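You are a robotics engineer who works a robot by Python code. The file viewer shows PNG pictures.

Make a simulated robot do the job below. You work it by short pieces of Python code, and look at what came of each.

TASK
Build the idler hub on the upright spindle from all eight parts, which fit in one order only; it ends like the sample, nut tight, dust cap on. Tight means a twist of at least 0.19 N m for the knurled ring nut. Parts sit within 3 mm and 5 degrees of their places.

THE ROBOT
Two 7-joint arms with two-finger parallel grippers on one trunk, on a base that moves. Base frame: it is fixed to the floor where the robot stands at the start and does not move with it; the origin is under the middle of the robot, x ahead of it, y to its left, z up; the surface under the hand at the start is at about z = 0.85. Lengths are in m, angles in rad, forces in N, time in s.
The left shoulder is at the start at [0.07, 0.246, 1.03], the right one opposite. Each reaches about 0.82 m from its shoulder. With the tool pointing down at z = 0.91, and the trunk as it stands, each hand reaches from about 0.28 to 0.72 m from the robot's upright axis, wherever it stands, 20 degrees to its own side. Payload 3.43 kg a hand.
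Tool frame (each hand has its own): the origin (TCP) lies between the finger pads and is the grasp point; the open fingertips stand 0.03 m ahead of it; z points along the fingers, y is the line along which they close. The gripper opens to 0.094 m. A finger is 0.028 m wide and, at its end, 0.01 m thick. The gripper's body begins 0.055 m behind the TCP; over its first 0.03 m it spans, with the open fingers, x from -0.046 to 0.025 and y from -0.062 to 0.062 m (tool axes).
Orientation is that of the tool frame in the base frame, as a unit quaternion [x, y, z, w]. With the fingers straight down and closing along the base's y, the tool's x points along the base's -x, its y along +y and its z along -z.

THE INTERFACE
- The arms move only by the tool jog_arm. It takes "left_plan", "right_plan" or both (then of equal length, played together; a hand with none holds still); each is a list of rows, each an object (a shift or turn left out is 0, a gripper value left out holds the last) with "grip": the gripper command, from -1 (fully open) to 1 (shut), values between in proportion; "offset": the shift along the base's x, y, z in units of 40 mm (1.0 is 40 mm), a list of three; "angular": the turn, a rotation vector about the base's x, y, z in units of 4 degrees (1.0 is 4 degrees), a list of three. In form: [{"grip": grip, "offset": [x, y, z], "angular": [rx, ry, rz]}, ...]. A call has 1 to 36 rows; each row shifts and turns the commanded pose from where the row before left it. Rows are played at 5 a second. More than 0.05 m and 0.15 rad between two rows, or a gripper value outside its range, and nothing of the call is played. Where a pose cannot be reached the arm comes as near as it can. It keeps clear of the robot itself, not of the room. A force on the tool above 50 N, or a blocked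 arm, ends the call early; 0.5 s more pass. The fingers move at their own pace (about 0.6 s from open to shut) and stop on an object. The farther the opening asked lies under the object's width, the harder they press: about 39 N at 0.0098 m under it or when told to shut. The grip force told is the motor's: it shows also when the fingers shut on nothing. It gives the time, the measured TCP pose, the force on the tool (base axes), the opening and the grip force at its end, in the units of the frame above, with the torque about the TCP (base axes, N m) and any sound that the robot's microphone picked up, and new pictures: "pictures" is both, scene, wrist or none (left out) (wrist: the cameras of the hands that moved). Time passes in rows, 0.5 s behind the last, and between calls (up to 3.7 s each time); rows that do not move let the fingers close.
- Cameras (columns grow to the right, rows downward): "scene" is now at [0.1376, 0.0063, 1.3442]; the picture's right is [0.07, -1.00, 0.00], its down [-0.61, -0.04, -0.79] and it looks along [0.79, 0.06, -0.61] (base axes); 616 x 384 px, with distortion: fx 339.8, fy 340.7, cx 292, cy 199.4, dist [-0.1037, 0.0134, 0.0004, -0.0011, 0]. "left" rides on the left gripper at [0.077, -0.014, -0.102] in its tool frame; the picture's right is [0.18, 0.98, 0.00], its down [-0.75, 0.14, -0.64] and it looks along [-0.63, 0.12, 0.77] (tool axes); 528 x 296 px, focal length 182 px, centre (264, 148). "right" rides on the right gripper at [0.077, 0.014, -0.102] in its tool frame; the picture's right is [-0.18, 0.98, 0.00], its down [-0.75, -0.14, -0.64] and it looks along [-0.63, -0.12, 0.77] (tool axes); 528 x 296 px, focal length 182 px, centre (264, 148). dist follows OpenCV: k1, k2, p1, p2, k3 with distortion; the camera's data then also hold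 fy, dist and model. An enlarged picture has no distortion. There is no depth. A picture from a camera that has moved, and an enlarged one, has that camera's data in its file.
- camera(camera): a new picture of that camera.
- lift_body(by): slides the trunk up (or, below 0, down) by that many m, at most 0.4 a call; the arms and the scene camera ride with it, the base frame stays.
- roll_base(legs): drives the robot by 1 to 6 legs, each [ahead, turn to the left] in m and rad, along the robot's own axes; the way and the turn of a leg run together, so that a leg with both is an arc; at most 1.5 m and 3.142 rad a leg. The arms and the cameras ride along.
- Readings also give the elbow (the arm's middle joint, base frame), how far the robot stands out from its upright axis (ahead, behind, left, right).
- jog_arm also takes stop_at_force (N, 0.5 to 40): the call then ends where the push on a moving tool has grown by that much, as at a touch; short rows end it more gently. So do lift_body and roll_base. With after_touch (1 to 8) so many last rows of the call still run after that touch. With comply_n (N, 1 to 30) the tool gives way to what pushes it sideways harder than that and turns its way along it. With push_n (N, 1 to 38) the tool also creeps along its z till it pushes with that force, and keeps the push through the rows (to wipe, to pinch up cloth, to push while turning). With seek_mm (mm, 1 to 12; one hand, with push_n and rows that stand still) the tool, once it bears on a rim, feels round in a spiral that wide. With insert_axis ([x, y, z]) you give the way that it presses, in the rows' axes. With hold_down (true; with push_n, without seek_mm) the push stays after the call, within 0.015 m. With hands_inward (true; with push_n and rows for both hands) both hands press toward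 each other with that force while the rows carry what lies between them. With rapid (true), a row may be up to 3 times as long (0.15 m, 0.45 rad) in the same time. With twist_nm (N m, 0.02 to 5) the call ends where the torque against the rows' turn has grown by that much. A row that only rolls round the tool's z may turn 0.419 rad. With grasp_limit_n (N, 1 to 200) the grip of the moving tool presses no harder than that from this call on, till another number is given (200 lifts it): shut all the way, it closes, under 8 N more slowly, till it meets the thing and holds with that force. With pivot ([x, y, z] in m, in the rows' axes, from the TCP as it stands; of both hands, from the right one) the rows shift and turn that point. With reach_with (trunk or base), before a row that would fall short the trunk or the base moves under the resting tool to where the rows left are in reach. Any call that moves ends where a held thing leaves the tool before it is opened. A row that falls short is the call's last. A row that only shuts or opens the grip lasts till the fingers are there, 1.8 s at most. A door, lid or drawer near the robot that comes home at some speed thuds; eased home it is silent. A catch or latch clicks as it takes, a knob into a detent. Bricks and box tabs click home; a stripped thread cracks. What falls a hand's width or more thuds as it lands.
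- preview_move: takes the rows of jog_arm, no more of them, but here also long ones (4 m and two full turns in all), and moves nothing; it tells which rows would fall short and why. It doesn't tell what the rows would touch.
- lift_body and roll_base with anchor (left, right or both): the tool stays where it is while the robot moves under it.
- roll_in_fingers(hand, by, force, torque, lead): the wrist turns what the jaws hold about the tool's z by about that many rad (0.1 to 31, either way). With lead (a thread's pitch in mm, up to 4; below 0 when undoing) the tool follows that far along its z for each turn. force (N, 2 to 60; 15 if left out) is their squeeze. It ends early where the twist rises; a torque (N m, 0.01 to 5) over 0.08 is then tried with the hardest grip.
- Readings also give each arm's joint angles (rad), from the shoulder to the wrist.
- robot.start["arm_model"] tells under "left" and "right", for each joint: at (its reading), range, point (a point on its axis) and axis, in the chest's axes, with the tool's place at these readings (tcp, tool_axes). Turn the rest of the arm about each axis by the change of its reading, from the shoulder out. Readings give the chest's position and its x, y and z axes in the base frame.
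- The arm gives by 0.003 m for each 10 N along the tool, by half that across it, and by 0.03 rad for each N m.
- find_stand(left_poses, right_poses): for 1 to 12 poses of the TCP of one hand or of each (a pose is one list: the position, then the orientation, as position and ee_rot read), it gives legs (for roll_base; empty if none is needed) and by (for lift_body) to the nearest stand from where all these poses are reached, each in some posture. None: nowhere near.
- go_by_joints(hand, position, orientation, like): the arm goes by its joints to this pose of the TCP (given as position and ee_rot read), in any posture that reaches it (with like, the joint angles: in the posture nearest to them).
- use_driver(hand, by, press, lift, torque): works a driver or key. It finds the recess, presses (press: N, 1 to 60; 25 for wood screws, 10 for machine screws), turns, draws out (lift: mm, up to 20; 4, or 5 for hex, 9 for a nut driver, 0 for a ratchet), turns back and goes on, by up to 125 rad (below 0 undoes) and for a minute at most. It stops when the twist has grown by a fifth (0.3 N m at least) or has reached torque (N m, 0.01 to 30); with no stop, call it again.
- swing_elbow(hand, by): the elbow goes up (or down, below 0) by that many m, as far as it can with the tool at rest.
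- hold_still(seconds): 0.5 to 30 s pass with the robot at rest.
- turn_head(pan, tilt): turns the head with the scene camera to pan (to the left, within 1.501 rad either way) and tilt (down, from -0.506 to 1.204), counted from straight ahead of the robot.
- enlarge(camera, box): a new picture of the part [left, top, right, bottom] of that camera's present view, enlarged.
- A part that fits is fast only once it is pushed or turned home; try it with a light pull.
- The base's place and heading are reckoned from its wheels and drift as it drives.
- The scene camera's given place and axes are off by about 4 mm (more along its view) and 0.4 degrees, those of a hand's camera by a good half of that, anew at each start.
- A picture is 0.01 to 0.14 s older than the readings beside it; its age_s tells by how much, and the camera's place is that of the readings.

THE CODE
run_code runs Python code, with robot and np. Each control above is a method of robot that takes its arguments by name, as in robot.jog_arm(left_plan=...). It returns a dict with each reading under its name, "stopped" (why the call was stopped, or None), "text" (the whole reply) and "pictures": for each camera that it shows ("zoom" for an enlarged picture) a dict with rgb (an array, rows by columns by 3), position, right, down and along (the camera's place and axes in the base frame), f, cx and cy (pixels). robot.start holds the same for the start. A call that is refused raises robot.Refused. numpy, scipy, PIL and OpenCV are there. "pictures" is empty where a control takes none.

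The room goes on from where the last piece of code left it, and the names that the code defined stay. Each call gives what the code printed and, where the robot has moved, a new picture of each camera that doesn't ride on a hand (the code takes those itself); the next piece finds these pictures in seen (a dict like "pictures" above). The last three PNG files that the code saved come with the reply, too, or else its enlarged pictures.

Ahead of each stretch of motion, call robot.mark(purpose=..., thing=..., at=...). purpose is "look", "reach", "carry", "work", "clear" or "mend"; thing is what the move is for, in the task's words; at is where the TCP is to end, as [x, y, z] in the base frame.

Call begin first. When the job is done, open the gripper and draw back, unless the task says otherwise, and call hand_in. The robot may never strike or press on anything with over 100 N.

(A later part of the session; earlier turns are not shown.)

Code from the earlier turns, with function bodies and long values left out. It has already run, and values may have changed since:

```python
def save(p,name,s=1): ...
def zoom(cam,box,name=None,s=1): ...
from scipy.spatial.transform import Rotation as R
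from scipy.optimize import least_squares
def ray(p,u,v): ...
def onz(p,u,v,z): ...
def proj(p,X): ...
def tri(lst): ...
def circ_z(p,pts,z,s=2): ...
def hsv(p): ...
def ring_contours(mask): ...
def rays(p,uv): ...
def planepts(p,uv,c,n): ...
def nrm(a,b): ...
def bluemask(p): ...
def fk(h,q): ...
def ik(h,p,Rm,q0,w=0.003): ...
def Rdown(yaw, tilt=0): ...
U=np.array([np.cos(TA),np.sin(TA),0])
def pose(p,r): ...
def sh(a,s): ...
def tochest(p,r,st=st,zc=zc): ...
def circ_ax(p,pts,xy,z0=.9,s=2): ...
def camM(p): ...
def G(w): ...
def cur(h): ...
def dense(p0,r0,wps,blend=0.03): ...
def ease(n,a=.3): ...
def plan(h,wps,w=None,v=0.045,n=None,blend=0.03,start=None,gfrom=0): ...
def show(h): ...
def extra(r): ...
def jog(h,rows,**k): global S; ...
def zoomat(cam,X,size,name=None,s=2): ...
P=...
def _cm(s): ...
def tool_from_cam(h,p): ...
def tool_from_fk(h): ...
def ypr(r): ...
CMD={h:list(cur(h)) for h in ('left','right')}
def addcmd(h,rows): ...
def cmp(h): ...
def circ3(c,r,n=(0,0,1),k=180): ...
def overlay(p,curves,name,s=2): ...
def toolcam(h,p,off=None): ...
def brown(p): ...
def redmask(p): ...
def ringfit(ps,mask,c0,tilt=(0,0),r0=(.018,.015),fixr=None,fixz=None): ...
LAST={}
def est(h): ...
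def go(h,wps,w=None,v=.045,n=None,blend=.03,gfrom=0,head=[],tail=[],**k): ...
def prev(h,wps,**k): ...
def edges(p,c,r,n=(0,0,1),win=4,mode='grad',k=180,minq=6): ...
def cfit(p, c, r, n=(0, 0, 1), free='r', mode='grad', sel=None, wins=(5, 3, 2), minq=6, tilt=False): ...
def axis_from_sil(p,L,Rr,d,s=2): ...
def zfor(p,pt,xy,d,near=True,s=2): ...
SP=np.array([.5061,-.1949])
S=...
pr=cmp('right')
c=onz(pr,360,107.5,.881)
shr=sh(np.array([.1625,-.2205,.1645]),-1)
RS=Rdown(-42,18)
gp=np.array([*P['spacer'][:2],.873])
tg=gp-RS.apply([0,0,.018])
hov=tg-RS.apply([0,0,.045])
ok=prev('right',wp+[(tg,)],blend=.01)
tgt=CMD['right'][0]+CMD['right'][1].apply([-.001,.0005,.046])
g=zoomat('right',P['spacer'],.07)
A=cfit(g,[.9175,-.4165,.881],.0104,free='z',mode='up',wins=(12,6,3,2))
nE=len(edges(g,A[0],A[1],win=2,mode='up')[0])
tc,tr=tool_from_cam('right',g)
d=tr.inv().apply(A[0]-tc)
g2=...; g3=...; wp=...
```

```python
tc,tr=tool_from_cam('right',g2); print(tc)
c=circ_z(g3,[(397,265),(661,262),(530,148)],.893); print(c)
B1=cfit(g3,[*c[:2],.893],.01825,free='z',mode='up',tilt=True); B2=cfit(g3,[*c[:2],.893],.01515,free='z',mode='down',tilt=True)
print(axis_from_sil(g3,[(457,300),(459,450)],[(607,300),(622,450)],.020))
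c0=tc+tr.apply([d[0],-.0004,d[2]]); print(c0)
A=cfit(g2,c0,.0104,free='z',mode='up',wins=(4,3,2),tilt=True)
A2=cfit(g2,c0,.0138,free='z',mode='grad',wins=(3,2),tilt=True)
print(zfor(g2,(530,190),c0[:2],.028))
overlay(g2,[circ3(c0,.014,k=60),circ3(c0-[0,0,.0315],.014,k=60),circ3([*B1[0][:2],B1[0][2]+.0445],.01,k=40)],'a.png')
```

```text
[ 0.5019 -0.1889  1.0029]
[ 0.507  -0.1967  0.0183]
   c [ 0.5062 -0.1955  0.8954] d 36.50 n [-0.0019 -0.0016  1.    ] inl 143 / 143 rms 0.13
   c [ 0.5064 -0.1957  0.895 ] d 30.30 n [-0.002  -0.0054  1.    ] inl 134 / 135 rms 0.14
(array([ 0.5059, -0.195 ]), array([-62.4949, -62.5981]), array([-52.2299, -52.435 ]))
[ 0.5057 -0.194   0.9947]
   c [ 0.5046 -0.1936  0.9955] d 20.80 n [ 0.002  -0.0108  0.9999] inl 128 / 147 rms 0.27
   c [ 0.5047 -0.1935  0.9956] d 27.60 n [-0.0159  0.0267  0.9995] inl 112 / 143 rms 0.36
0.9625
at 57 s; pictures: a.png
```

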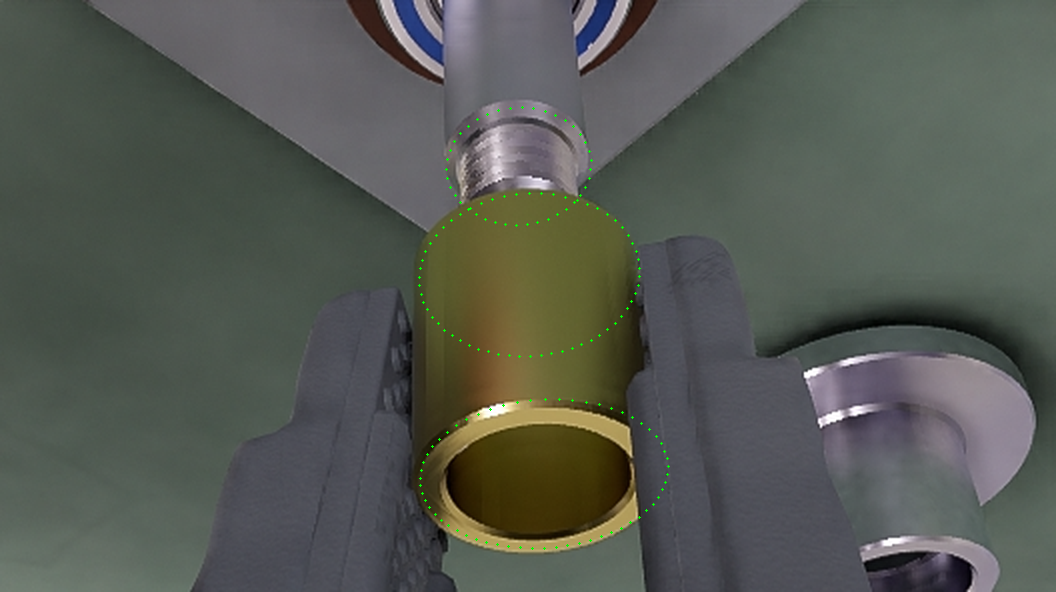

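```python
c1=CMD['right'][0]+[.0008,-.0014,0]
r=go('right',[(c1-[0,0,.008],),(c1-[0,0,.072],)],v=.005,blend=.004,stop_at_force=12)
a,b=est('right')
g2=zoomat('right',a+[0,0,-.02],.09,'a.png')
```

```text
right p [ 0.5024 -0.192   0.9748] ypr [-50.04 -18.11  -0.18] F [0.2, -1.8, -1.5] T [-0.06, 0.01, 0.01] w 0.0269 gf 39.0 q [2.257, 0.195, 1.157, 2.101, 1.464, 1.611, -0.908] stop: stopped in row 10 (right hand): the force on the tool changed by as much as was asked; the commanded pose now lies on the row's line, as far along as the tool got
  > right joints allow a turn about the tool's z of: [4.538, -2.094]
  > stopped in row 10 (right hand): the force on the tool changed by as much as was asked; the commanded pose now lies on the row's line, as far along as the tool got
  est [ 0.5031 -0.1915  0.9748] [-50.03 -18.18  -0.07] cmd [ 0.5031 -0.1911  0.9312] [-50. -18.   0.]
  (cmd uncertain)
at 59 s; pictures: scene, a.png
```

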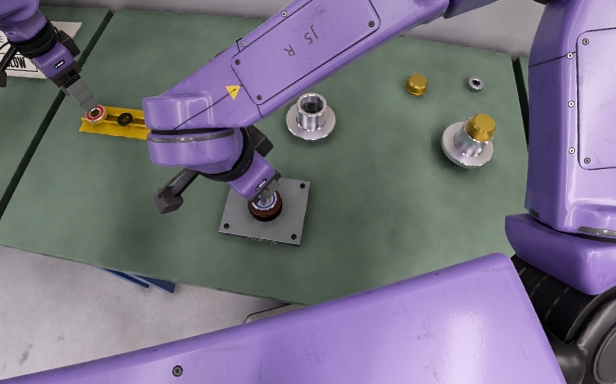

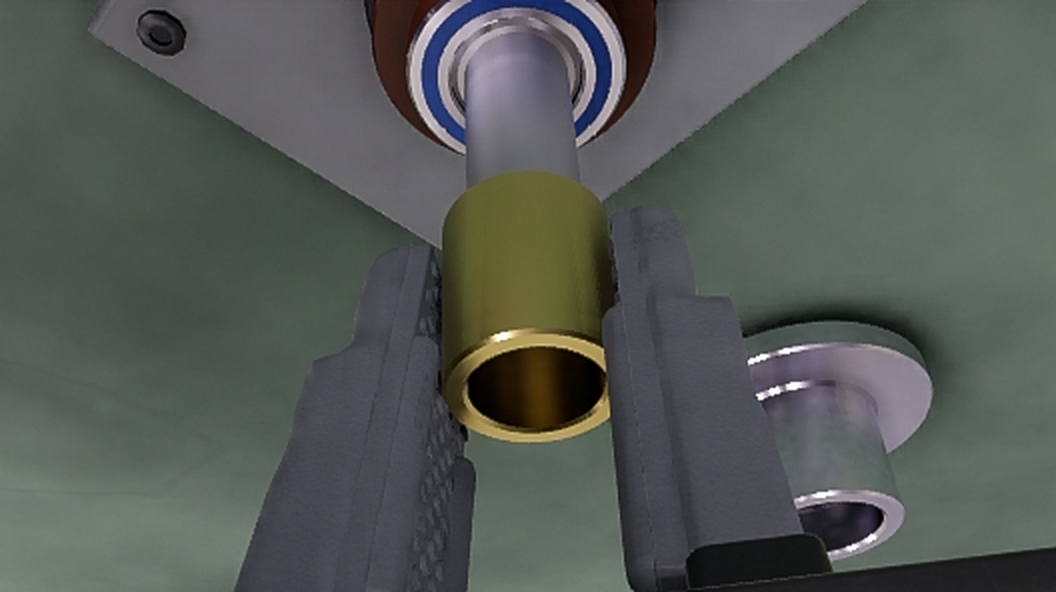

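```python
CMD['right'][0][2]=.9748
c1=CMD['right'][0]+[.0002,-.0004,0]
r=go('right',[(c1-[0,0,.006],Rdown(-50,17.6)),(c1-[0,0,.044],)],v=.004,blend=.004,stop_at_force=15)
a,b=est('right')
g2=zoomat('right',a+[0,0,-.02],.09,'a.png')
```

```text
right p [ 0.5046 -0.193   0.9334] ypr [-50.26 -17.59  -0.13] F [1.1, -6.2, 6.0] T [-0.08, 0.02, 0.05] w 0.0269 gf 39.2 q [2.173, 0.159, 1.1, 2.101, 1.4, 1.532, -0.82] stop: None
  > right joints allow a turn about the tool's z of: [4.538, -2.094]
  est [ 0.5039 -0.1921  0.9336] [-50.17 -17.59  -0.09] cmd [ 0.5033 -0.1915  0.9308] [-50.  -17.6  -0. ]
at 63 s; pictures: scene, a.png
```

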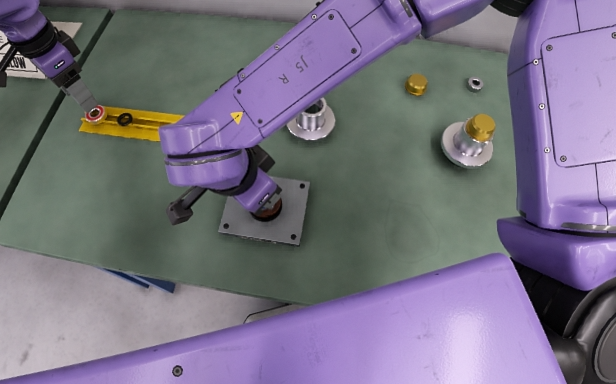

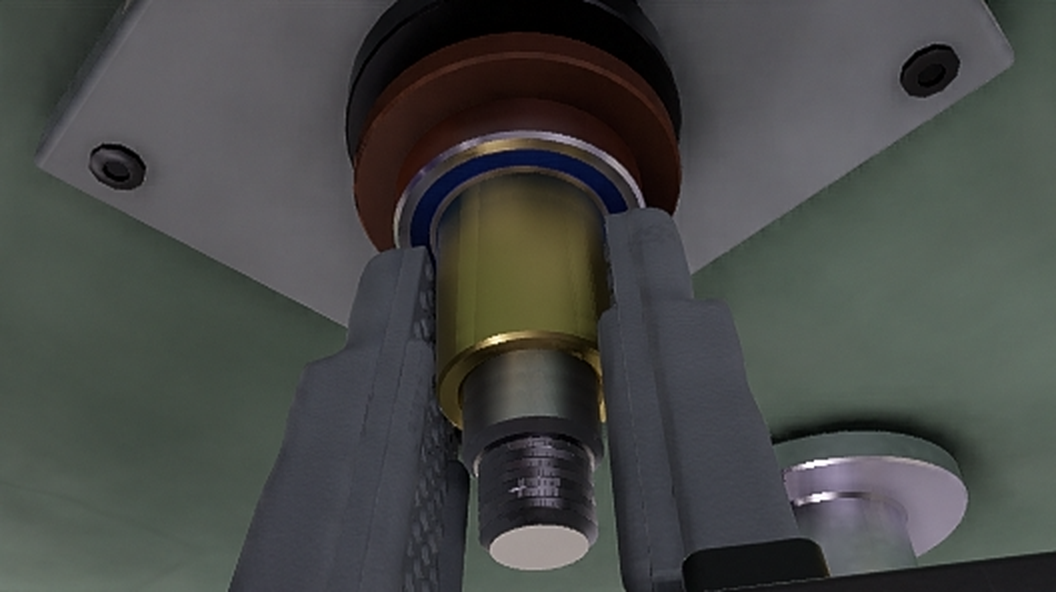

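```python
robot.mark(purpose='clear',thing='spacer sleeve',at=[.503,-.191,1.01])
jog('right',[{'grip':G(.045)}])
c1=CMD['right'][0]
wp=[([c1[0],c1[1],1.015],),([.685,-.295,1.0],Rdown(-50)),([.685,-.295,.965],)]
if prev('right',wp):
    robot.mark(purpose='reach',thing='hub',at=[.685,-.295,.91])
    go('right',wp,w=.08,blend=.025,gfrom=1)
    g=zoomat('right',P['hub'],.10,'a.png')
    zz=zoomat('scene',[.51,-.19,.90],.09,'c.png')
```

```text
right p [ 0.5053 -0.1915  0.9347] ypr [-50.15 -17.34  -0.14] F [0.1, 0.1, 0.3] T [-0.04, -0.01, -0.03] w 0.0447 gf 0.1 q [2.173, 0.164, 1.098, 2.105, 1.4, 1.531, -0.822] stop: None
  > left_mean force: [0.25, 0.03, 0.26]
  > right_mean force: [-0.17, -1.1, 0.19]
  > right joints allow a turn about the tool's z of: [4.538, -2.094]
11 every row is in reach
right p [ 0.6841 -0.2942  0.9652] ypr [-50.05   0.21  -0.1 ] F [-0.3, -0.9, -0.9] T [-0.05, 0.0, -0.02] w 0.0799 gf 0.1 q [2.115, 0.644, 0.976, 1.766, 1.525, 1.506, -1.616] stop: None
  > right joints allow a turn about the tool's z of: [4.538, -1.396]
  est [ 0.6838 -0.2946  0.9647] [-49.88   0.15  -0.07] cmd [ 0.685 -0.295  0.965] [-50.   0.  -0.]
at 67 s; pictures: scene, a.png, c.png
```

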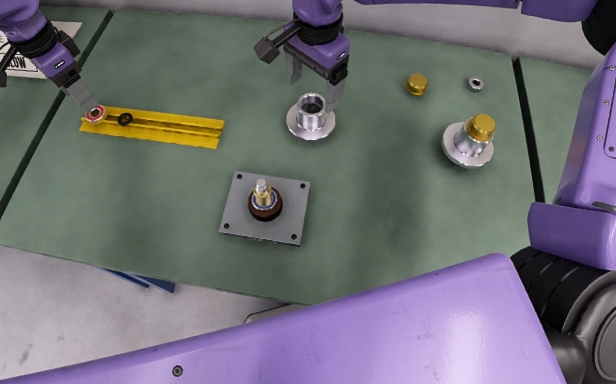

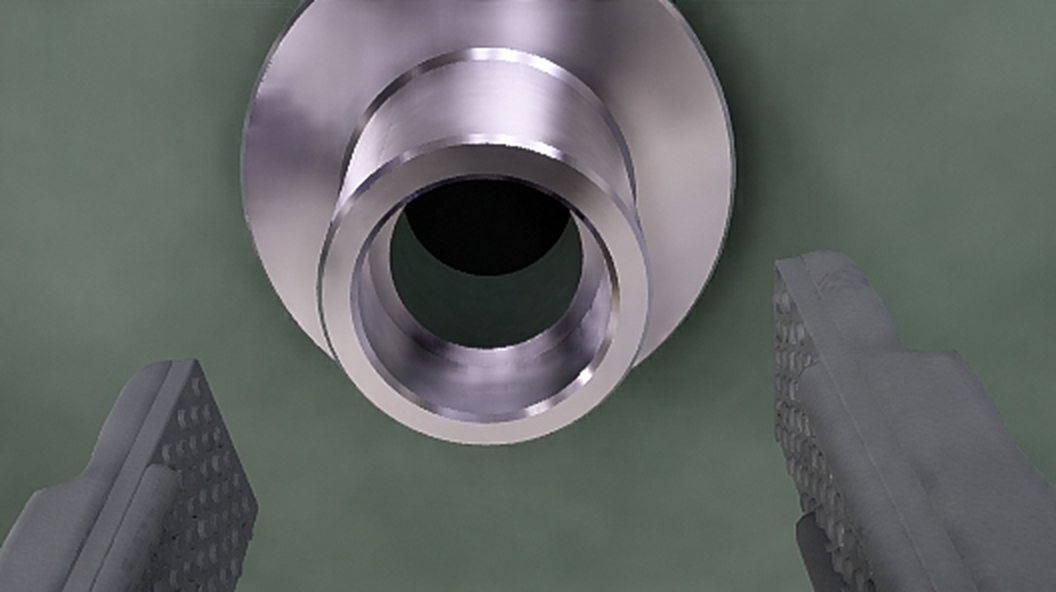

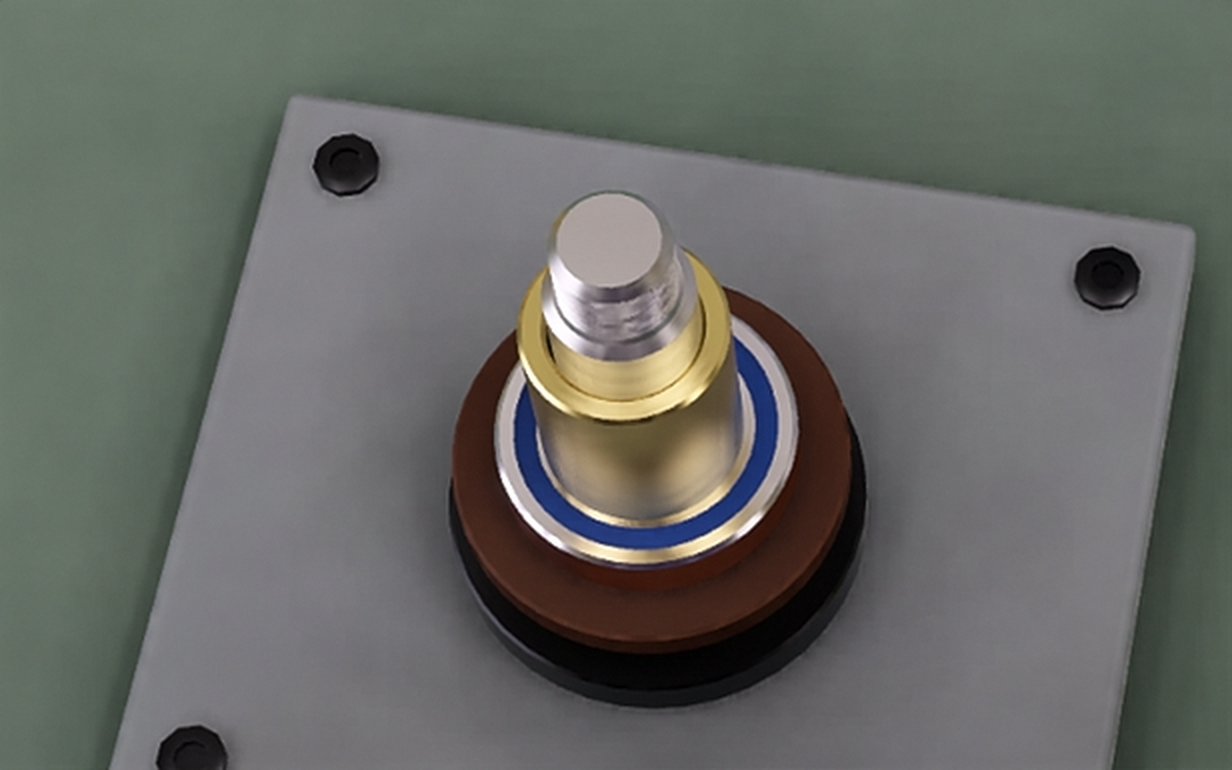

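```python
tc,tr=tool_from_cam('right',g); print(tc)
c=circ_z(g,[(317,290),(654,290),(488,134),(485,445)],.903); print(c)
A=cfit(g,[*c[:2],.903],c[2],wins=(2,2),tilt=True)
c=circ_z(g,[(241,160),(736,165),(300,3),(675,3),(330,357),(637,365)],.858); print(c)
A2=cfit(g,[*c[:2],.858],c[2],wins=(2,2))
print(circ_ax(g,[(391,255),(582,255),(487,349)],A[0][:2],.886))
print(tr.inv().apply(A[0]-tc))
t=circ_z(zz,[(556,240),(662,240),(609,194),(609,286)],.9535); print(t)
print('spacer top',zfor(zz,(630,422),t[:2],.028),'shaft ch',zfor(zz,(622,360),t[:2],.020),'blue top',zfor(zz,(652,570),t[:2],.042))
```

```text
[ 0.6831 -0.2951  0.9645]
[ 0.6822 -0.2978  0.0287]
   c [ 0.6821 -0.2978  0.903 ] d 57.05 n [-0.0015  0.0027  1.    ] inl 143 / 172 rms 0.32
[ 0.6821 -0.2973  0.0502]
   c [ 0.6821 -0.2974  0.858 ] d 100.02 n [0. 0. 1.] inl 98 / 124 rms 0.40
[0.886  0.0352 0.001 ]
[-0.0015 -0.0024  0.0615]
[ 0.5061 -0.1923  0.0065]
spacer top 0.9291 shaft ch 0.9394 blue top 0.8958
at 67 s; pictures: none, as the robot has not moved
```

```python
tgt=CMD['right'][0]+CMD['right'][1].apply([-.0018,-.002,.057])
go('right',[(tgt+[0,0,.035],),(tgt,)],v=.02,blend=.015)
g=zoomat('right',P['hub'],.09)
A=cfit(g,[.6821,-.2978,.903],.0285,free='z',wins=(6,3,2))
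nE=len(edges(g,A[0],A[1],win=1.5)[0])
tc,tr=tool_from_cam('right',g); d=tr.inv().apply(A[0]-tc); print(nE,d)
if nE>90 and abs(d[1])<.003 and abs(d[0])<.004:
    jog('right',[{'grip':1}])
    SPR=np.array([.5072,-.1968])
    wp=[([tgt[0],tgt[1],.99],),([.62,-.26,1.04],),([*SPR,1.04],),([*SPR,1.025],)]
    if .053<S['right_width']<.059 and prev('right',wp+[([*SPR,.94],)]):
        robot.mark(purpose='carry',thing='hub',at=[*map(float,SPR),.945])
        go('right',wp,blend=.02,v=.035)
        a,b=est('right')
        g2=zoomat('right',[*SP,1.0],.12,'a.png')
        save(LAST['right'],'b.png',2)
        zz=zoomat('scene',[.51,-.19,.95],.12,'c.png')
else: save(g,'a.png',2)
```

```text
right p [ 0.6846 -0.2977  0.9081] ypr [-50.05   0.1   -0.05] F [0.0, 1.1, 0.1] T [-0.02, -0.03, 0.0] w 0.0799 gf 0.0 q [2.009, 0.639, 0.944, 1.766, 1.477, 1.389, -1.546] stop: None
  > right joints allow a turn about the tool's z of: [4.538, -1.396]
  est [ 0.6844 -0.2977  0.9081] [-49.93   0.1   -0.06] cmd [ 0.6846 -0.2977  0.908 ] [-50.   0.  -0.]
   c [ 0.6836 -0.2996  0.9022] d 57.00 n [0. 0. 1.] inl 179 / 179 rms 0.24
179 [-0.0012 -0.0016  0.0057]
right p [ 0.6843 -0.2975  0.9079] ypr [-49.8    0.21  -0.1 ] F [-1.8, -1.8, 1.5] T [0.02, 0.02, 0.04] w 0.0576 gf 39.4 q [2.009, 0.639, 0.944, 1.768, 1.478, 1.388, -1.546] stop: None
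  > left_mean force: [-0.04, -0.22, 0.1]
  > right_mean force: [0.11, -0.03, 0.63]
  > right joints allow a turn about the tool's z of: [4.538, -1.396]
12 every row is in reach
right p [ 0.5068 -0.1956  1.0271] ypr [-49.9    0.36  -0.04] F [-0.7, 0.7, -10.1] T [-0.04, -0.05, -0.01] w 0.0555 gf 38.9 q [2.248, 0.475, 1.246, 2.124, 1.653, 1.536, -1.086] stop: None
  > right joints allow a turn about the tool's z of: [4.538, -1.92]
  est [ 0.5063 -0.1962  1.026 ] [-49.82   0.28  -0.03] cmd [ 0.5072 -0.1968  1.025 ] [-50.   0.  -0.]
at 72 s; pictures: scene, a.png, b.png, c.png
```

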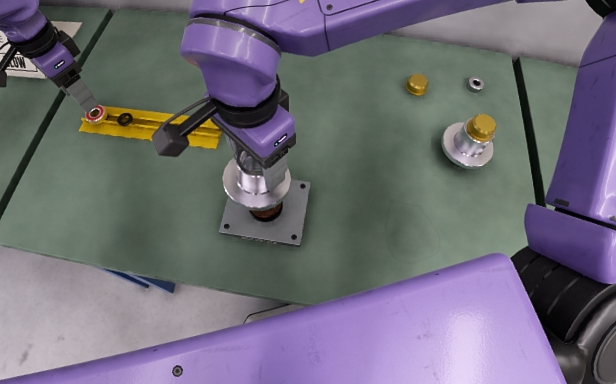

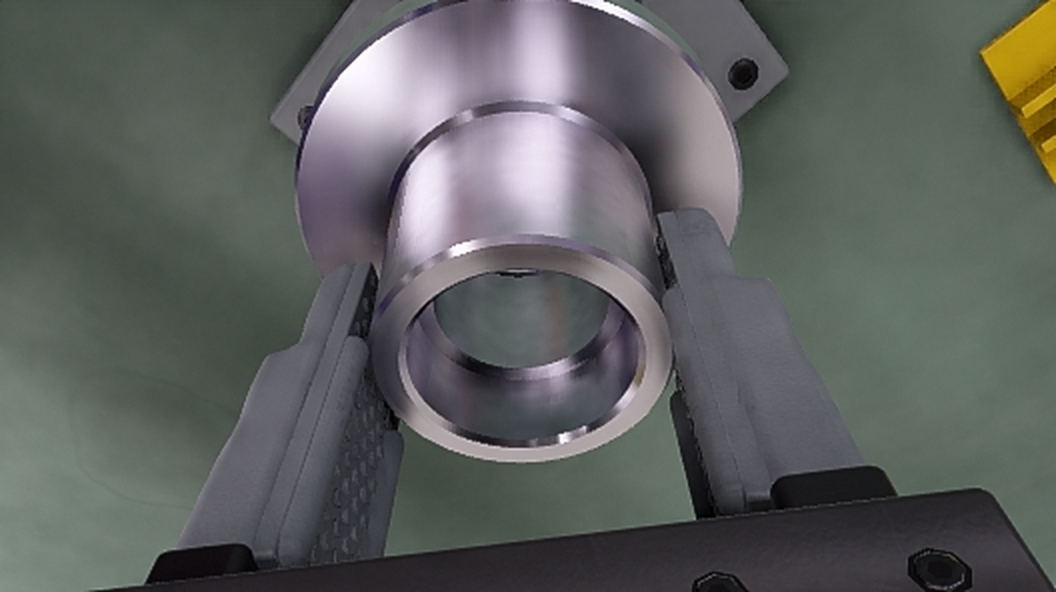

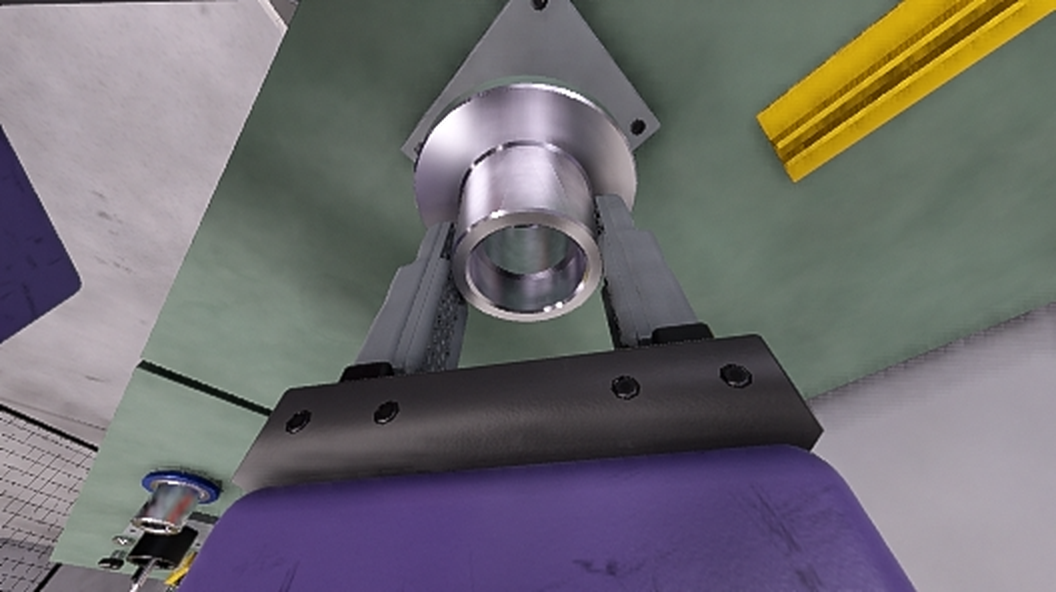

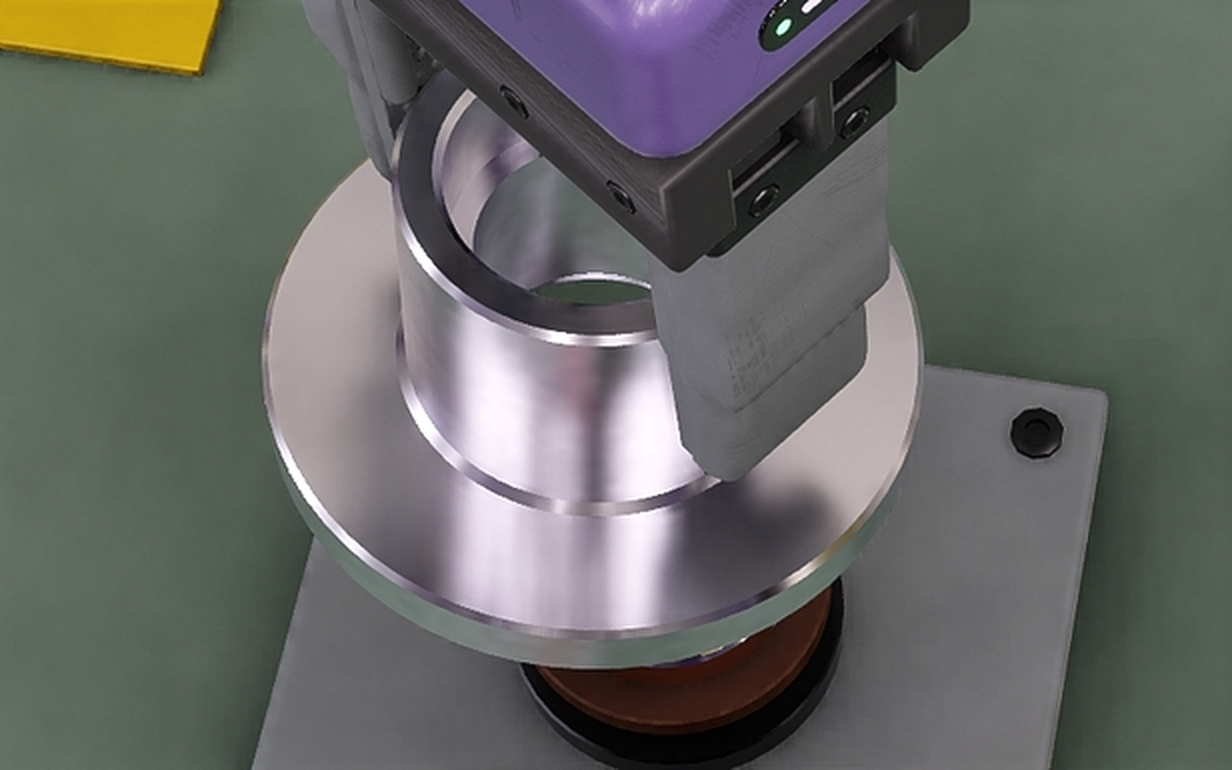

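```python
g3=zoomat('right',[*SP,.995],.14)
tc,tr=tool_from_cam('right',g3); print(tc)
A=cfit(g2,tc+tr.apply([-.001,-.0004,.0057]),.0285,free='z',wins=(5,3,2),tilt=True)
c=circ_z(g2,[(295,185),(743,185),(320,272),(728,250),(400,0),(630,5)][:4],A[0][2]-.045); print(c)
A2=cfit(g3,A[0]-[0,0,.045],.05,free='z',wins=(3,2),sel=lambda E:E[:,1]>180)
overlay(g3,[circ3(*A,k=60),circ3(A[0]-[0,0,.045],.05,k=60)],'a.png')
print(tr.inv().apply(A[0]-tc))
```

```text
[ 0.5066 -0.1967  1.0261]
   c [ 0.5072 -0.2     1.0168] d 57.00 n [ 0.0564 -0.0933  0.994 ] inl 136 / 173 rms 0.35
[ 0.5017 -0.1916  0.0503]
   c [ 0.5056 -0.1969  0.9736] d 100.00 n [0. 0. 1.] inl 25 / 52 rms 0.42
[-0.0029 -0.0017  0.0093]
at 72 s; pictures: a.png
```

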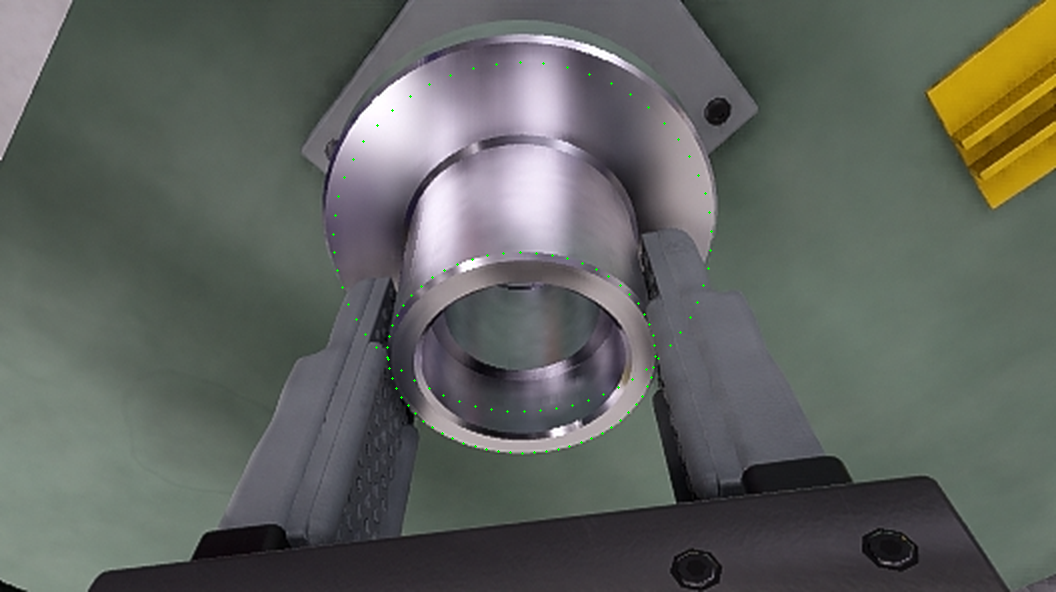

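```python
def bodyfit(items,c0,n0=(0,0),s=2):
    # items: (picture, points, radius, offset along the axis)
    def res(a):
        n=nrm(a[3],a[4]); out=[]
        for p,pts,r_,h in items:
            c=a[:3]+h*n; px=np.dot(c-p['position'],p['along'])/p['f']
            out.append((np.linalg.norm(planepts(p,np.array(pts)/s,c,n)-c,axis=1)-r_)/px)
        return np.concatenate(out)
    f=least_squares(res,[*c0,*n0],loss='soft_l1',f_scale=.6,x_scale=[.001]*3+[.02]*2); return f.x[:3],nrm(*f.x[3:]),np.median(np.abs(f.fun))
c,n,e=bodyfit([(g3,[(392,350),(653,350),(525,254),(523,454)],.0285,0),(g3,[(323,205),(718,205),(530,34),(343,285),(705,262)],.05,-.0445)],[.507,-.2,1.018]); print(c,n,e)
def hubfit(p,c,n,wins=(2,1.5)):
    for win in wins:
        it=[(p,edges(p,c+h*n,r_,n,win=win)[0],r_,h) for r_,h in ((.0285,0),(.05,-.0445))]
        c,n,e=bodyfit(it,c,n[:2]/n[2],s=1)
    print(c,n,e,'tilt',np.degrees(np.arccos(n[2])),'bottom',c-.054*n); return c,n
c,n=hubfit(g3,c,n)
overlay(g3,[circ3(c,.0285,n,k=60),circ3(c-.0445*n,.05,n,k=60),circ3(c-.0535*n,.05,n,k=60)],'a.png')
print(bodyfit([(zz,[(392,175),(415,255),(490,322),(590,346),(660,338)],.0285,0),(zz,[(262,360),(924,360),(600,639),(350,548),(830,555),(365,158),(890,245)],.05,-.0445)],[.507,-.2,1.018]))
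hc,hn=c,n
```

```text
[ 0.5071 -0.1991  1.0182] [ 0.0808 -0.1115  0.9905] 1.2093434635709441
[ 0.5069 -0.1989  1.0182] [ 0.0719 -0.1043  0.9919] 0.5584101342728185 tilt 7.2796906132785555 bottom [ 0.5031 -0.1933  0.9646]
(array([ 0.5127, -0.1916,  1.0114]), array([ 0.0821, -0.1003,  0.9916]), np.float64(0.2898015984621921))
at 72 s; pictures: a.png
```

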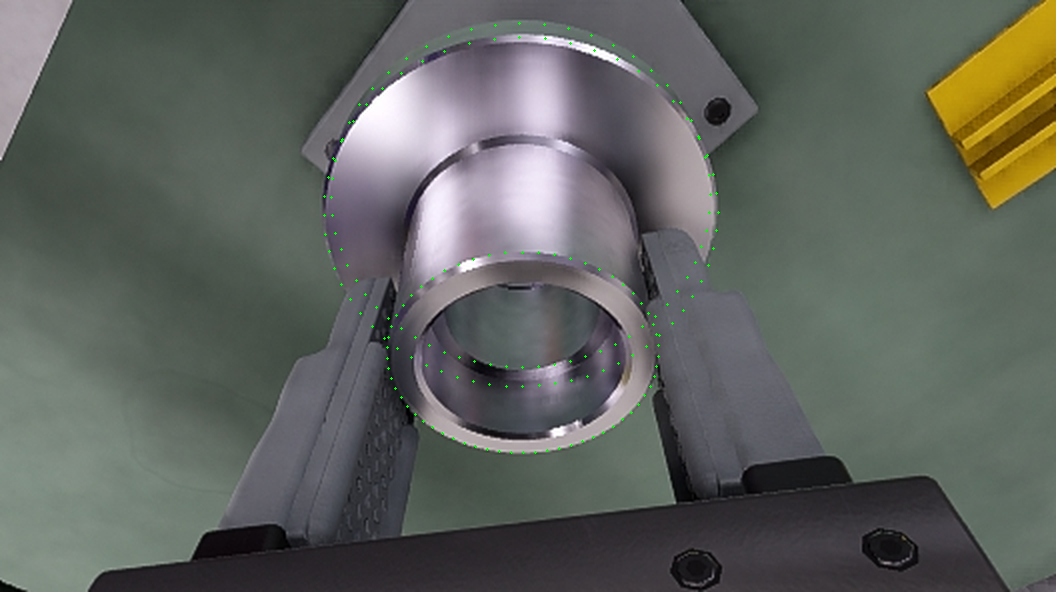

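```python
hn=np.array([.078,-.104,.9915]); hn/=np.linalg.norm(hn)
def align(n):
    ax_=np.cross(n,[0,0,1.]); return R.from_rotvec(ax_/np.linalg.norm(ax_)*np.arcsin(np.linalg.norm(ax_)))
dR=align(hn); off=dR.apply(hc-tc); bias=CMD['right'][0]-tc
Rn=dR*CMD['right'][1]
f=lambda z: np.array([.5065,-.196,z])-off+bias
wp=[(f(1.008),Rn),(f(.957),)]
if prev('right',wp+[(f(.935),)]):
    go('right',wp,v=.006,blend=.006,stop_at_force=10)
    g3=zoomat('right',[*SP,.935],.14,'a.png')
    g2=zoomat('right',[*SP,.955],.05,'b.png')
    zz=zoomat('scene',[.51,-.19,.92],.12,'c.png')
    tc,tr=tool_from_cam('right',g3); print(tc)
```

```text
4 every row is in reach
right p [ 0.5056 -0.1938  0.9637] ypr [-49.97  -7.06  -0.5 ] F [0.6, 0.8, -9.8] T [-0.01, -0.01, -0.01] w 0.0555 gf 39.3 q [2.19, 0.33, 1.148, 2.133, 1.52, 1.471, -0.934] stop: None
  > right joints allow a turn about the tool's z of: [4.712, -1.92]
  est [ 0.5056 -0.1932  0.9641] [-49.83  -7.18  -0.52] cmd [ 0.5062 -0.1931  0.9635] [-49.97  -7.46  -0.41]
[ 0.5063 -0.1929  0.9649]
at 78 s; pictures: scene, a.png, b.png, c.png
```

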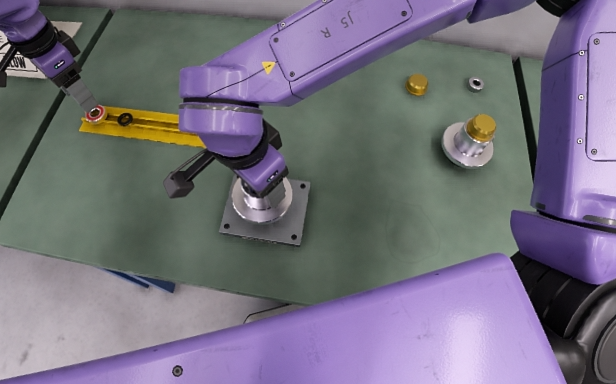

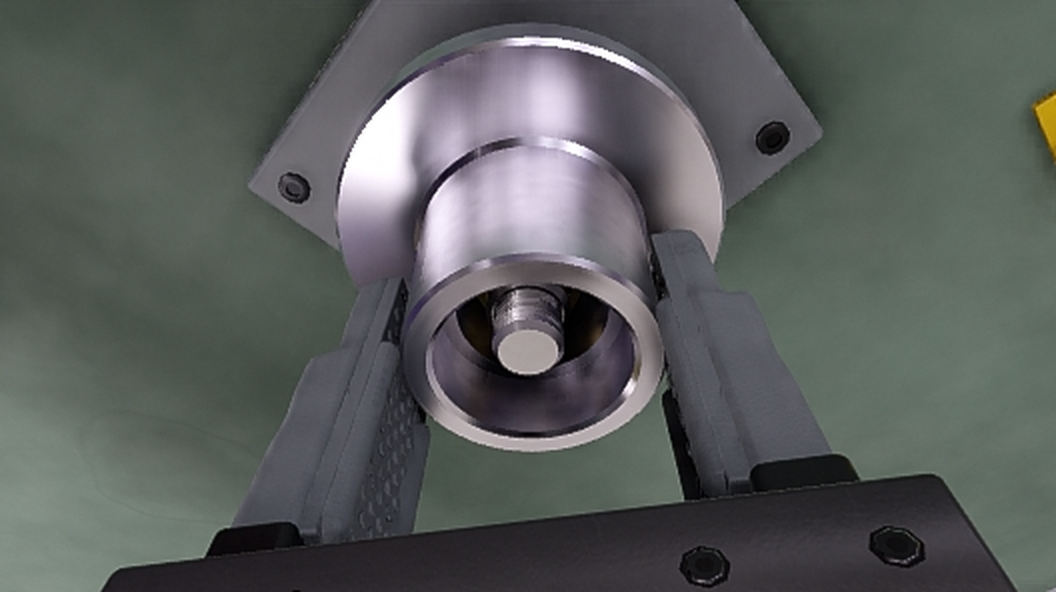

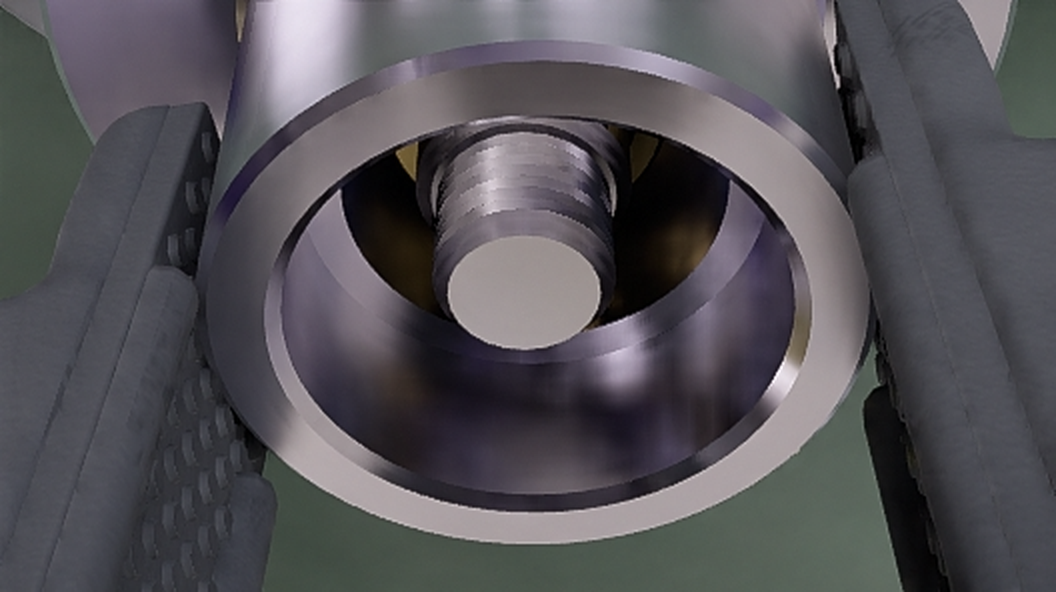

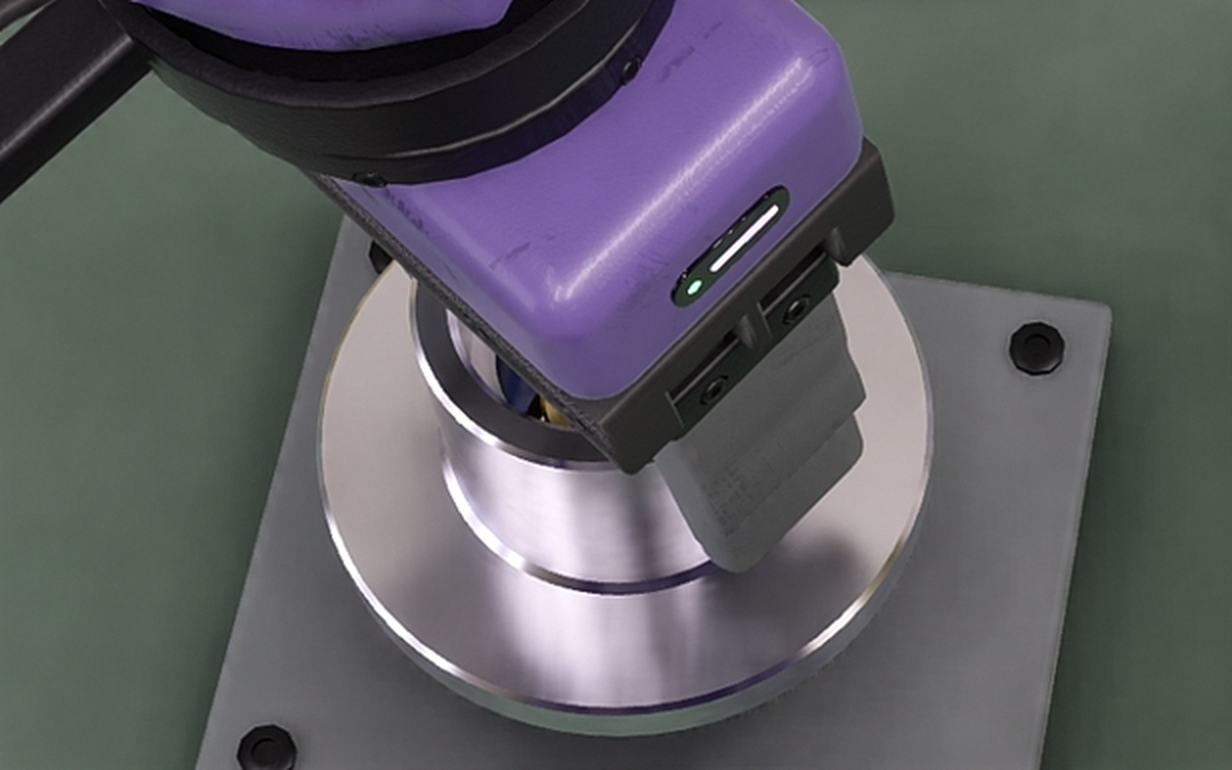

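```python
c=circ_z(g2,[(447,293),(601,293),(524,236),(524,349)],.9535); print(c)
T=cfit(g2,[*c[:2],.9535],c[2],mode='down',wins=(3,2))
T2=cfit(g2,[*c[:2],.9535],.0065,free='z',mode='down',wins=(3,2))
for z in (.957,.959):
    print(z,circ_z(g2,[(264,315),(812,310),(535,115),(535,511)],z),circ_z(g2,[(197,290),(874,290),(538,40),(400,63),(700,73)],z-.001))
c,n,e=bodyfit([(g2,[(197,290),(874,290),(538,40)],.0285,0),(g2,[(264,315),(812,310),(535,115),(535,511)],.0227,.001),(g3,[(333,210),(726,208),(535,37),(352,285),(714,262)],.05,-.0445)],[.507,-.196,.958]); print(c,n,e,c-.054*n)
c,n,e=bodyfit([(zz,[(409,315),(430,392),(500,452),(590,470)],.0285,0),(zz,[(317,440),(935,440),(625,717),(420,637),(830,640),(395,260),(862,247)],.05,-.0445)],[.507,-.2,.958]);print(c,n,e)
```

```text
[ 0.506  -0.196   0.0066]
   c [ 0.506  -0.196   0.9535] d 13.19 n [0. 0. 1.] inl 180 / 180 rms 0.18
   c [ 0.5054 -0.1948  0.955 ] d 13.00 n [0. 0. 1.] inl 180 / 180 rms 0.17
0.957 [ 0.5079 -0.1969  0.0231] [ 0.5077 -0.1969  0.0287]
0.959 [ 0.5069 -0.1952  0.0226] [ 0.5067 -0.1953  0.0281]
[ 0.5071 -0.1956  0.9576] [ 0.0086 -0.0004  1.    ] 0.3978734796337142 [ 0.5066 -0.1956  0.9036]
[ 0.5108 -0.1893  0.9509] [0.0079 0.0146 0.9999] 0.3209675640859603
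at 78 s; pictures: none, as the robot has not moved
```

```python
c1=CMD['right'][0]+[-.001,.0004,0]
r=go('right',[(c1-[0,0,.004],),(c1-[0,0,.026],)],v=.003,blend=.002,stop_at_force=22)
g2=zoomat('right',[*SP,.945],.06,'b.png')
tc,tr=tool_from_cam('right',g2); print(tc)
```

```text
right p [ 0.5046 -0.1928  0.9573] ypr [-50.11  -7.16  -0.7 ] F [-0.9, -0.5, -9.5] T [-0.01, 0.03, -0.01] w 0.0552 gf 39.3 q [2.176, 0.319, 1.14, 2.133, 1.508, 1.459, -0.913] stop: stopped in row 9 (right hand): the force on the tool changed by as much as was asked; the commanded pose now lies on the row's line, as far along as the tool got
  > right joints allow a turn about the tool's z of: [4.712, -2.094]
  > stopped in row 9 (right hand): the force on the tool changed by as much as was asked; the commanded pose now lies on the row's line, as far along as the tool got
  est [ 0.5044 -0.192   0.9562] [-50.    -7.22  -0.67] cmd [ 0.5052 -0.1927  0.9375] [-49.97  -7.46  -0.41]
  (cmd uncertain)
[ 0.5049 -0.1914  0.9559]
at 80 s; pictures: scene, b.png
```

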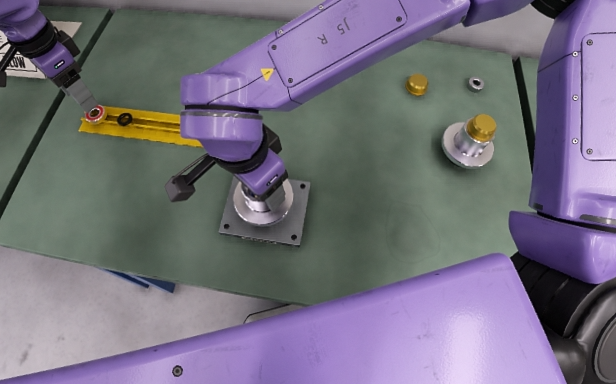

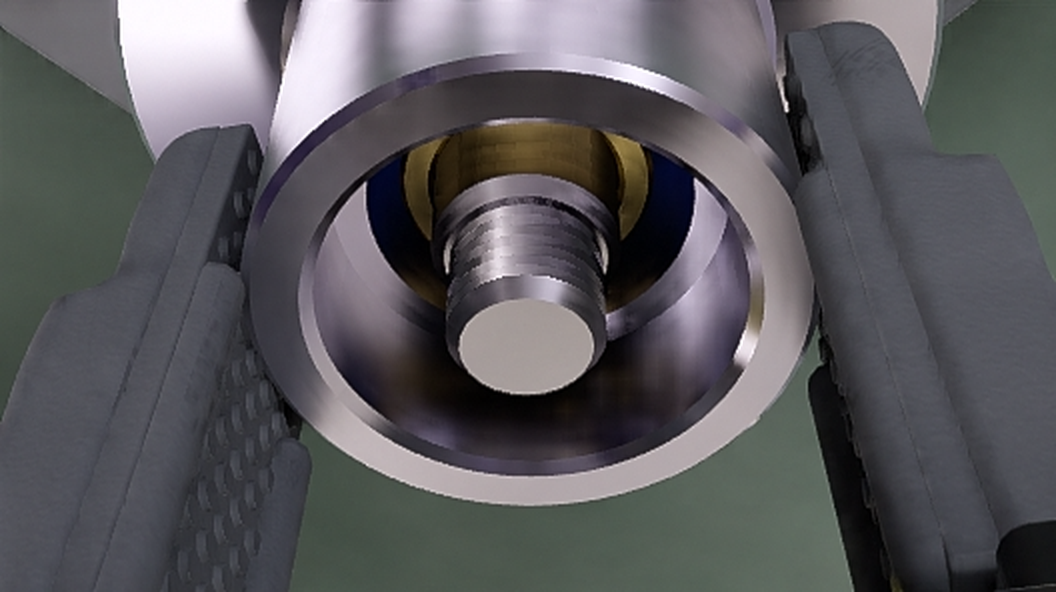

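```python
c=circ_z(g2,[(459,346),(595,346),(527,298),(527,394)],.9535); print(c)
T2=cfit(g2,[*c[:2],.9535],.00655,free='z',mode='down',wins=(3,2))
g3=zoomat('right',[*SP,.928],.14,'a.png')
c,n,e=bodyfit([(g2,[(243,280),(818,280),(535,52)],.0285,0),(g2,[(298,290),(764,290),(533,117),(531,475)],.0228,.001)],[.507,-.196,.95]); print(c,n,e)
c,n=hubfit(g3,c,np.array([0,0,1.]),wins=(3,2,1.5))
print('spacer',circ_ax(g2,[(403,190),(652,180),(415,150),(637,143)],T2[0][:2],.928))
print(axis_from_sil(g2,[(431,225)],[(621,222)],.020))
```

```text
[ 0.505  -0.194   0.0066]
   c [ 0.5049 -0.194   0.9536] d 13.10 n [0. 0. 1.] inl 167 / 167 rms 0.20
[ 0.5055 -0.194   0.948 ] [-0.0265  0.0552  0.9981] 0.5464047311392946
[ 0.5053 -0.1947  0.9487] [-0.0308  0.0139  0.9994] 0.4322129102978694 tilt 1.936137956599761 bottom [ 0.5069 -0.1955  0.8947]
spacer [0.9303 0.0269 0.0031]
(array([ 0.5049, -0.1937]), array([-66.5343]), array([-54.108]))
at 80 s; pictures: a.png
```

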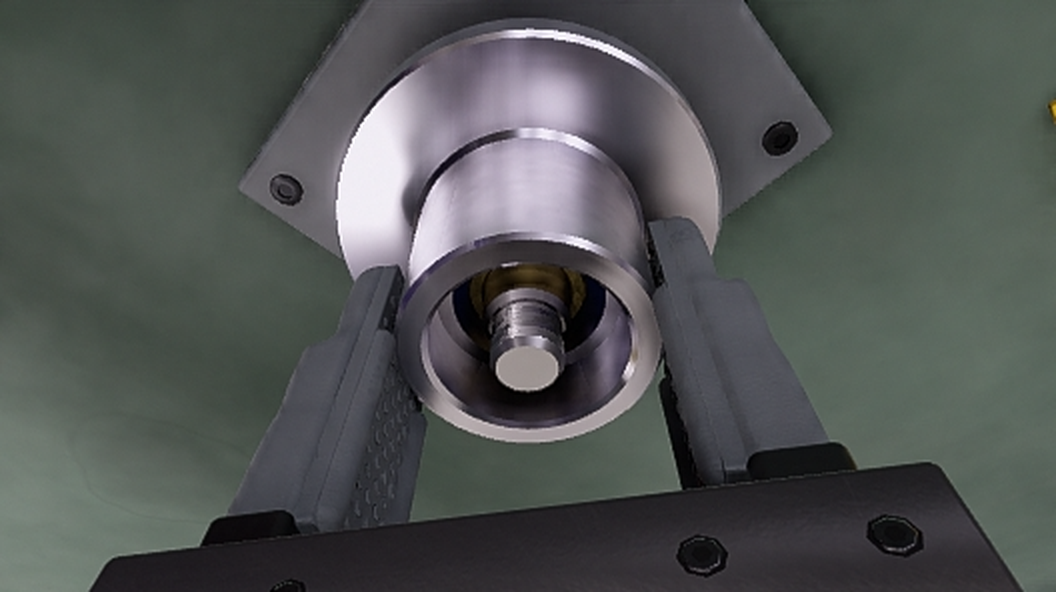

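```python
gt=g  # hub standing on the bench, between the open fingers
save(gt,'a.png',2)
g4=zoomat('right',[.5053,-.1947,.930],.10,'b.png')
zz=zoomat('scene',[.51,-.19,.915],.105,'c.png')
```

```text
at 80 s; pictures: a.png, b.png, c.png
```

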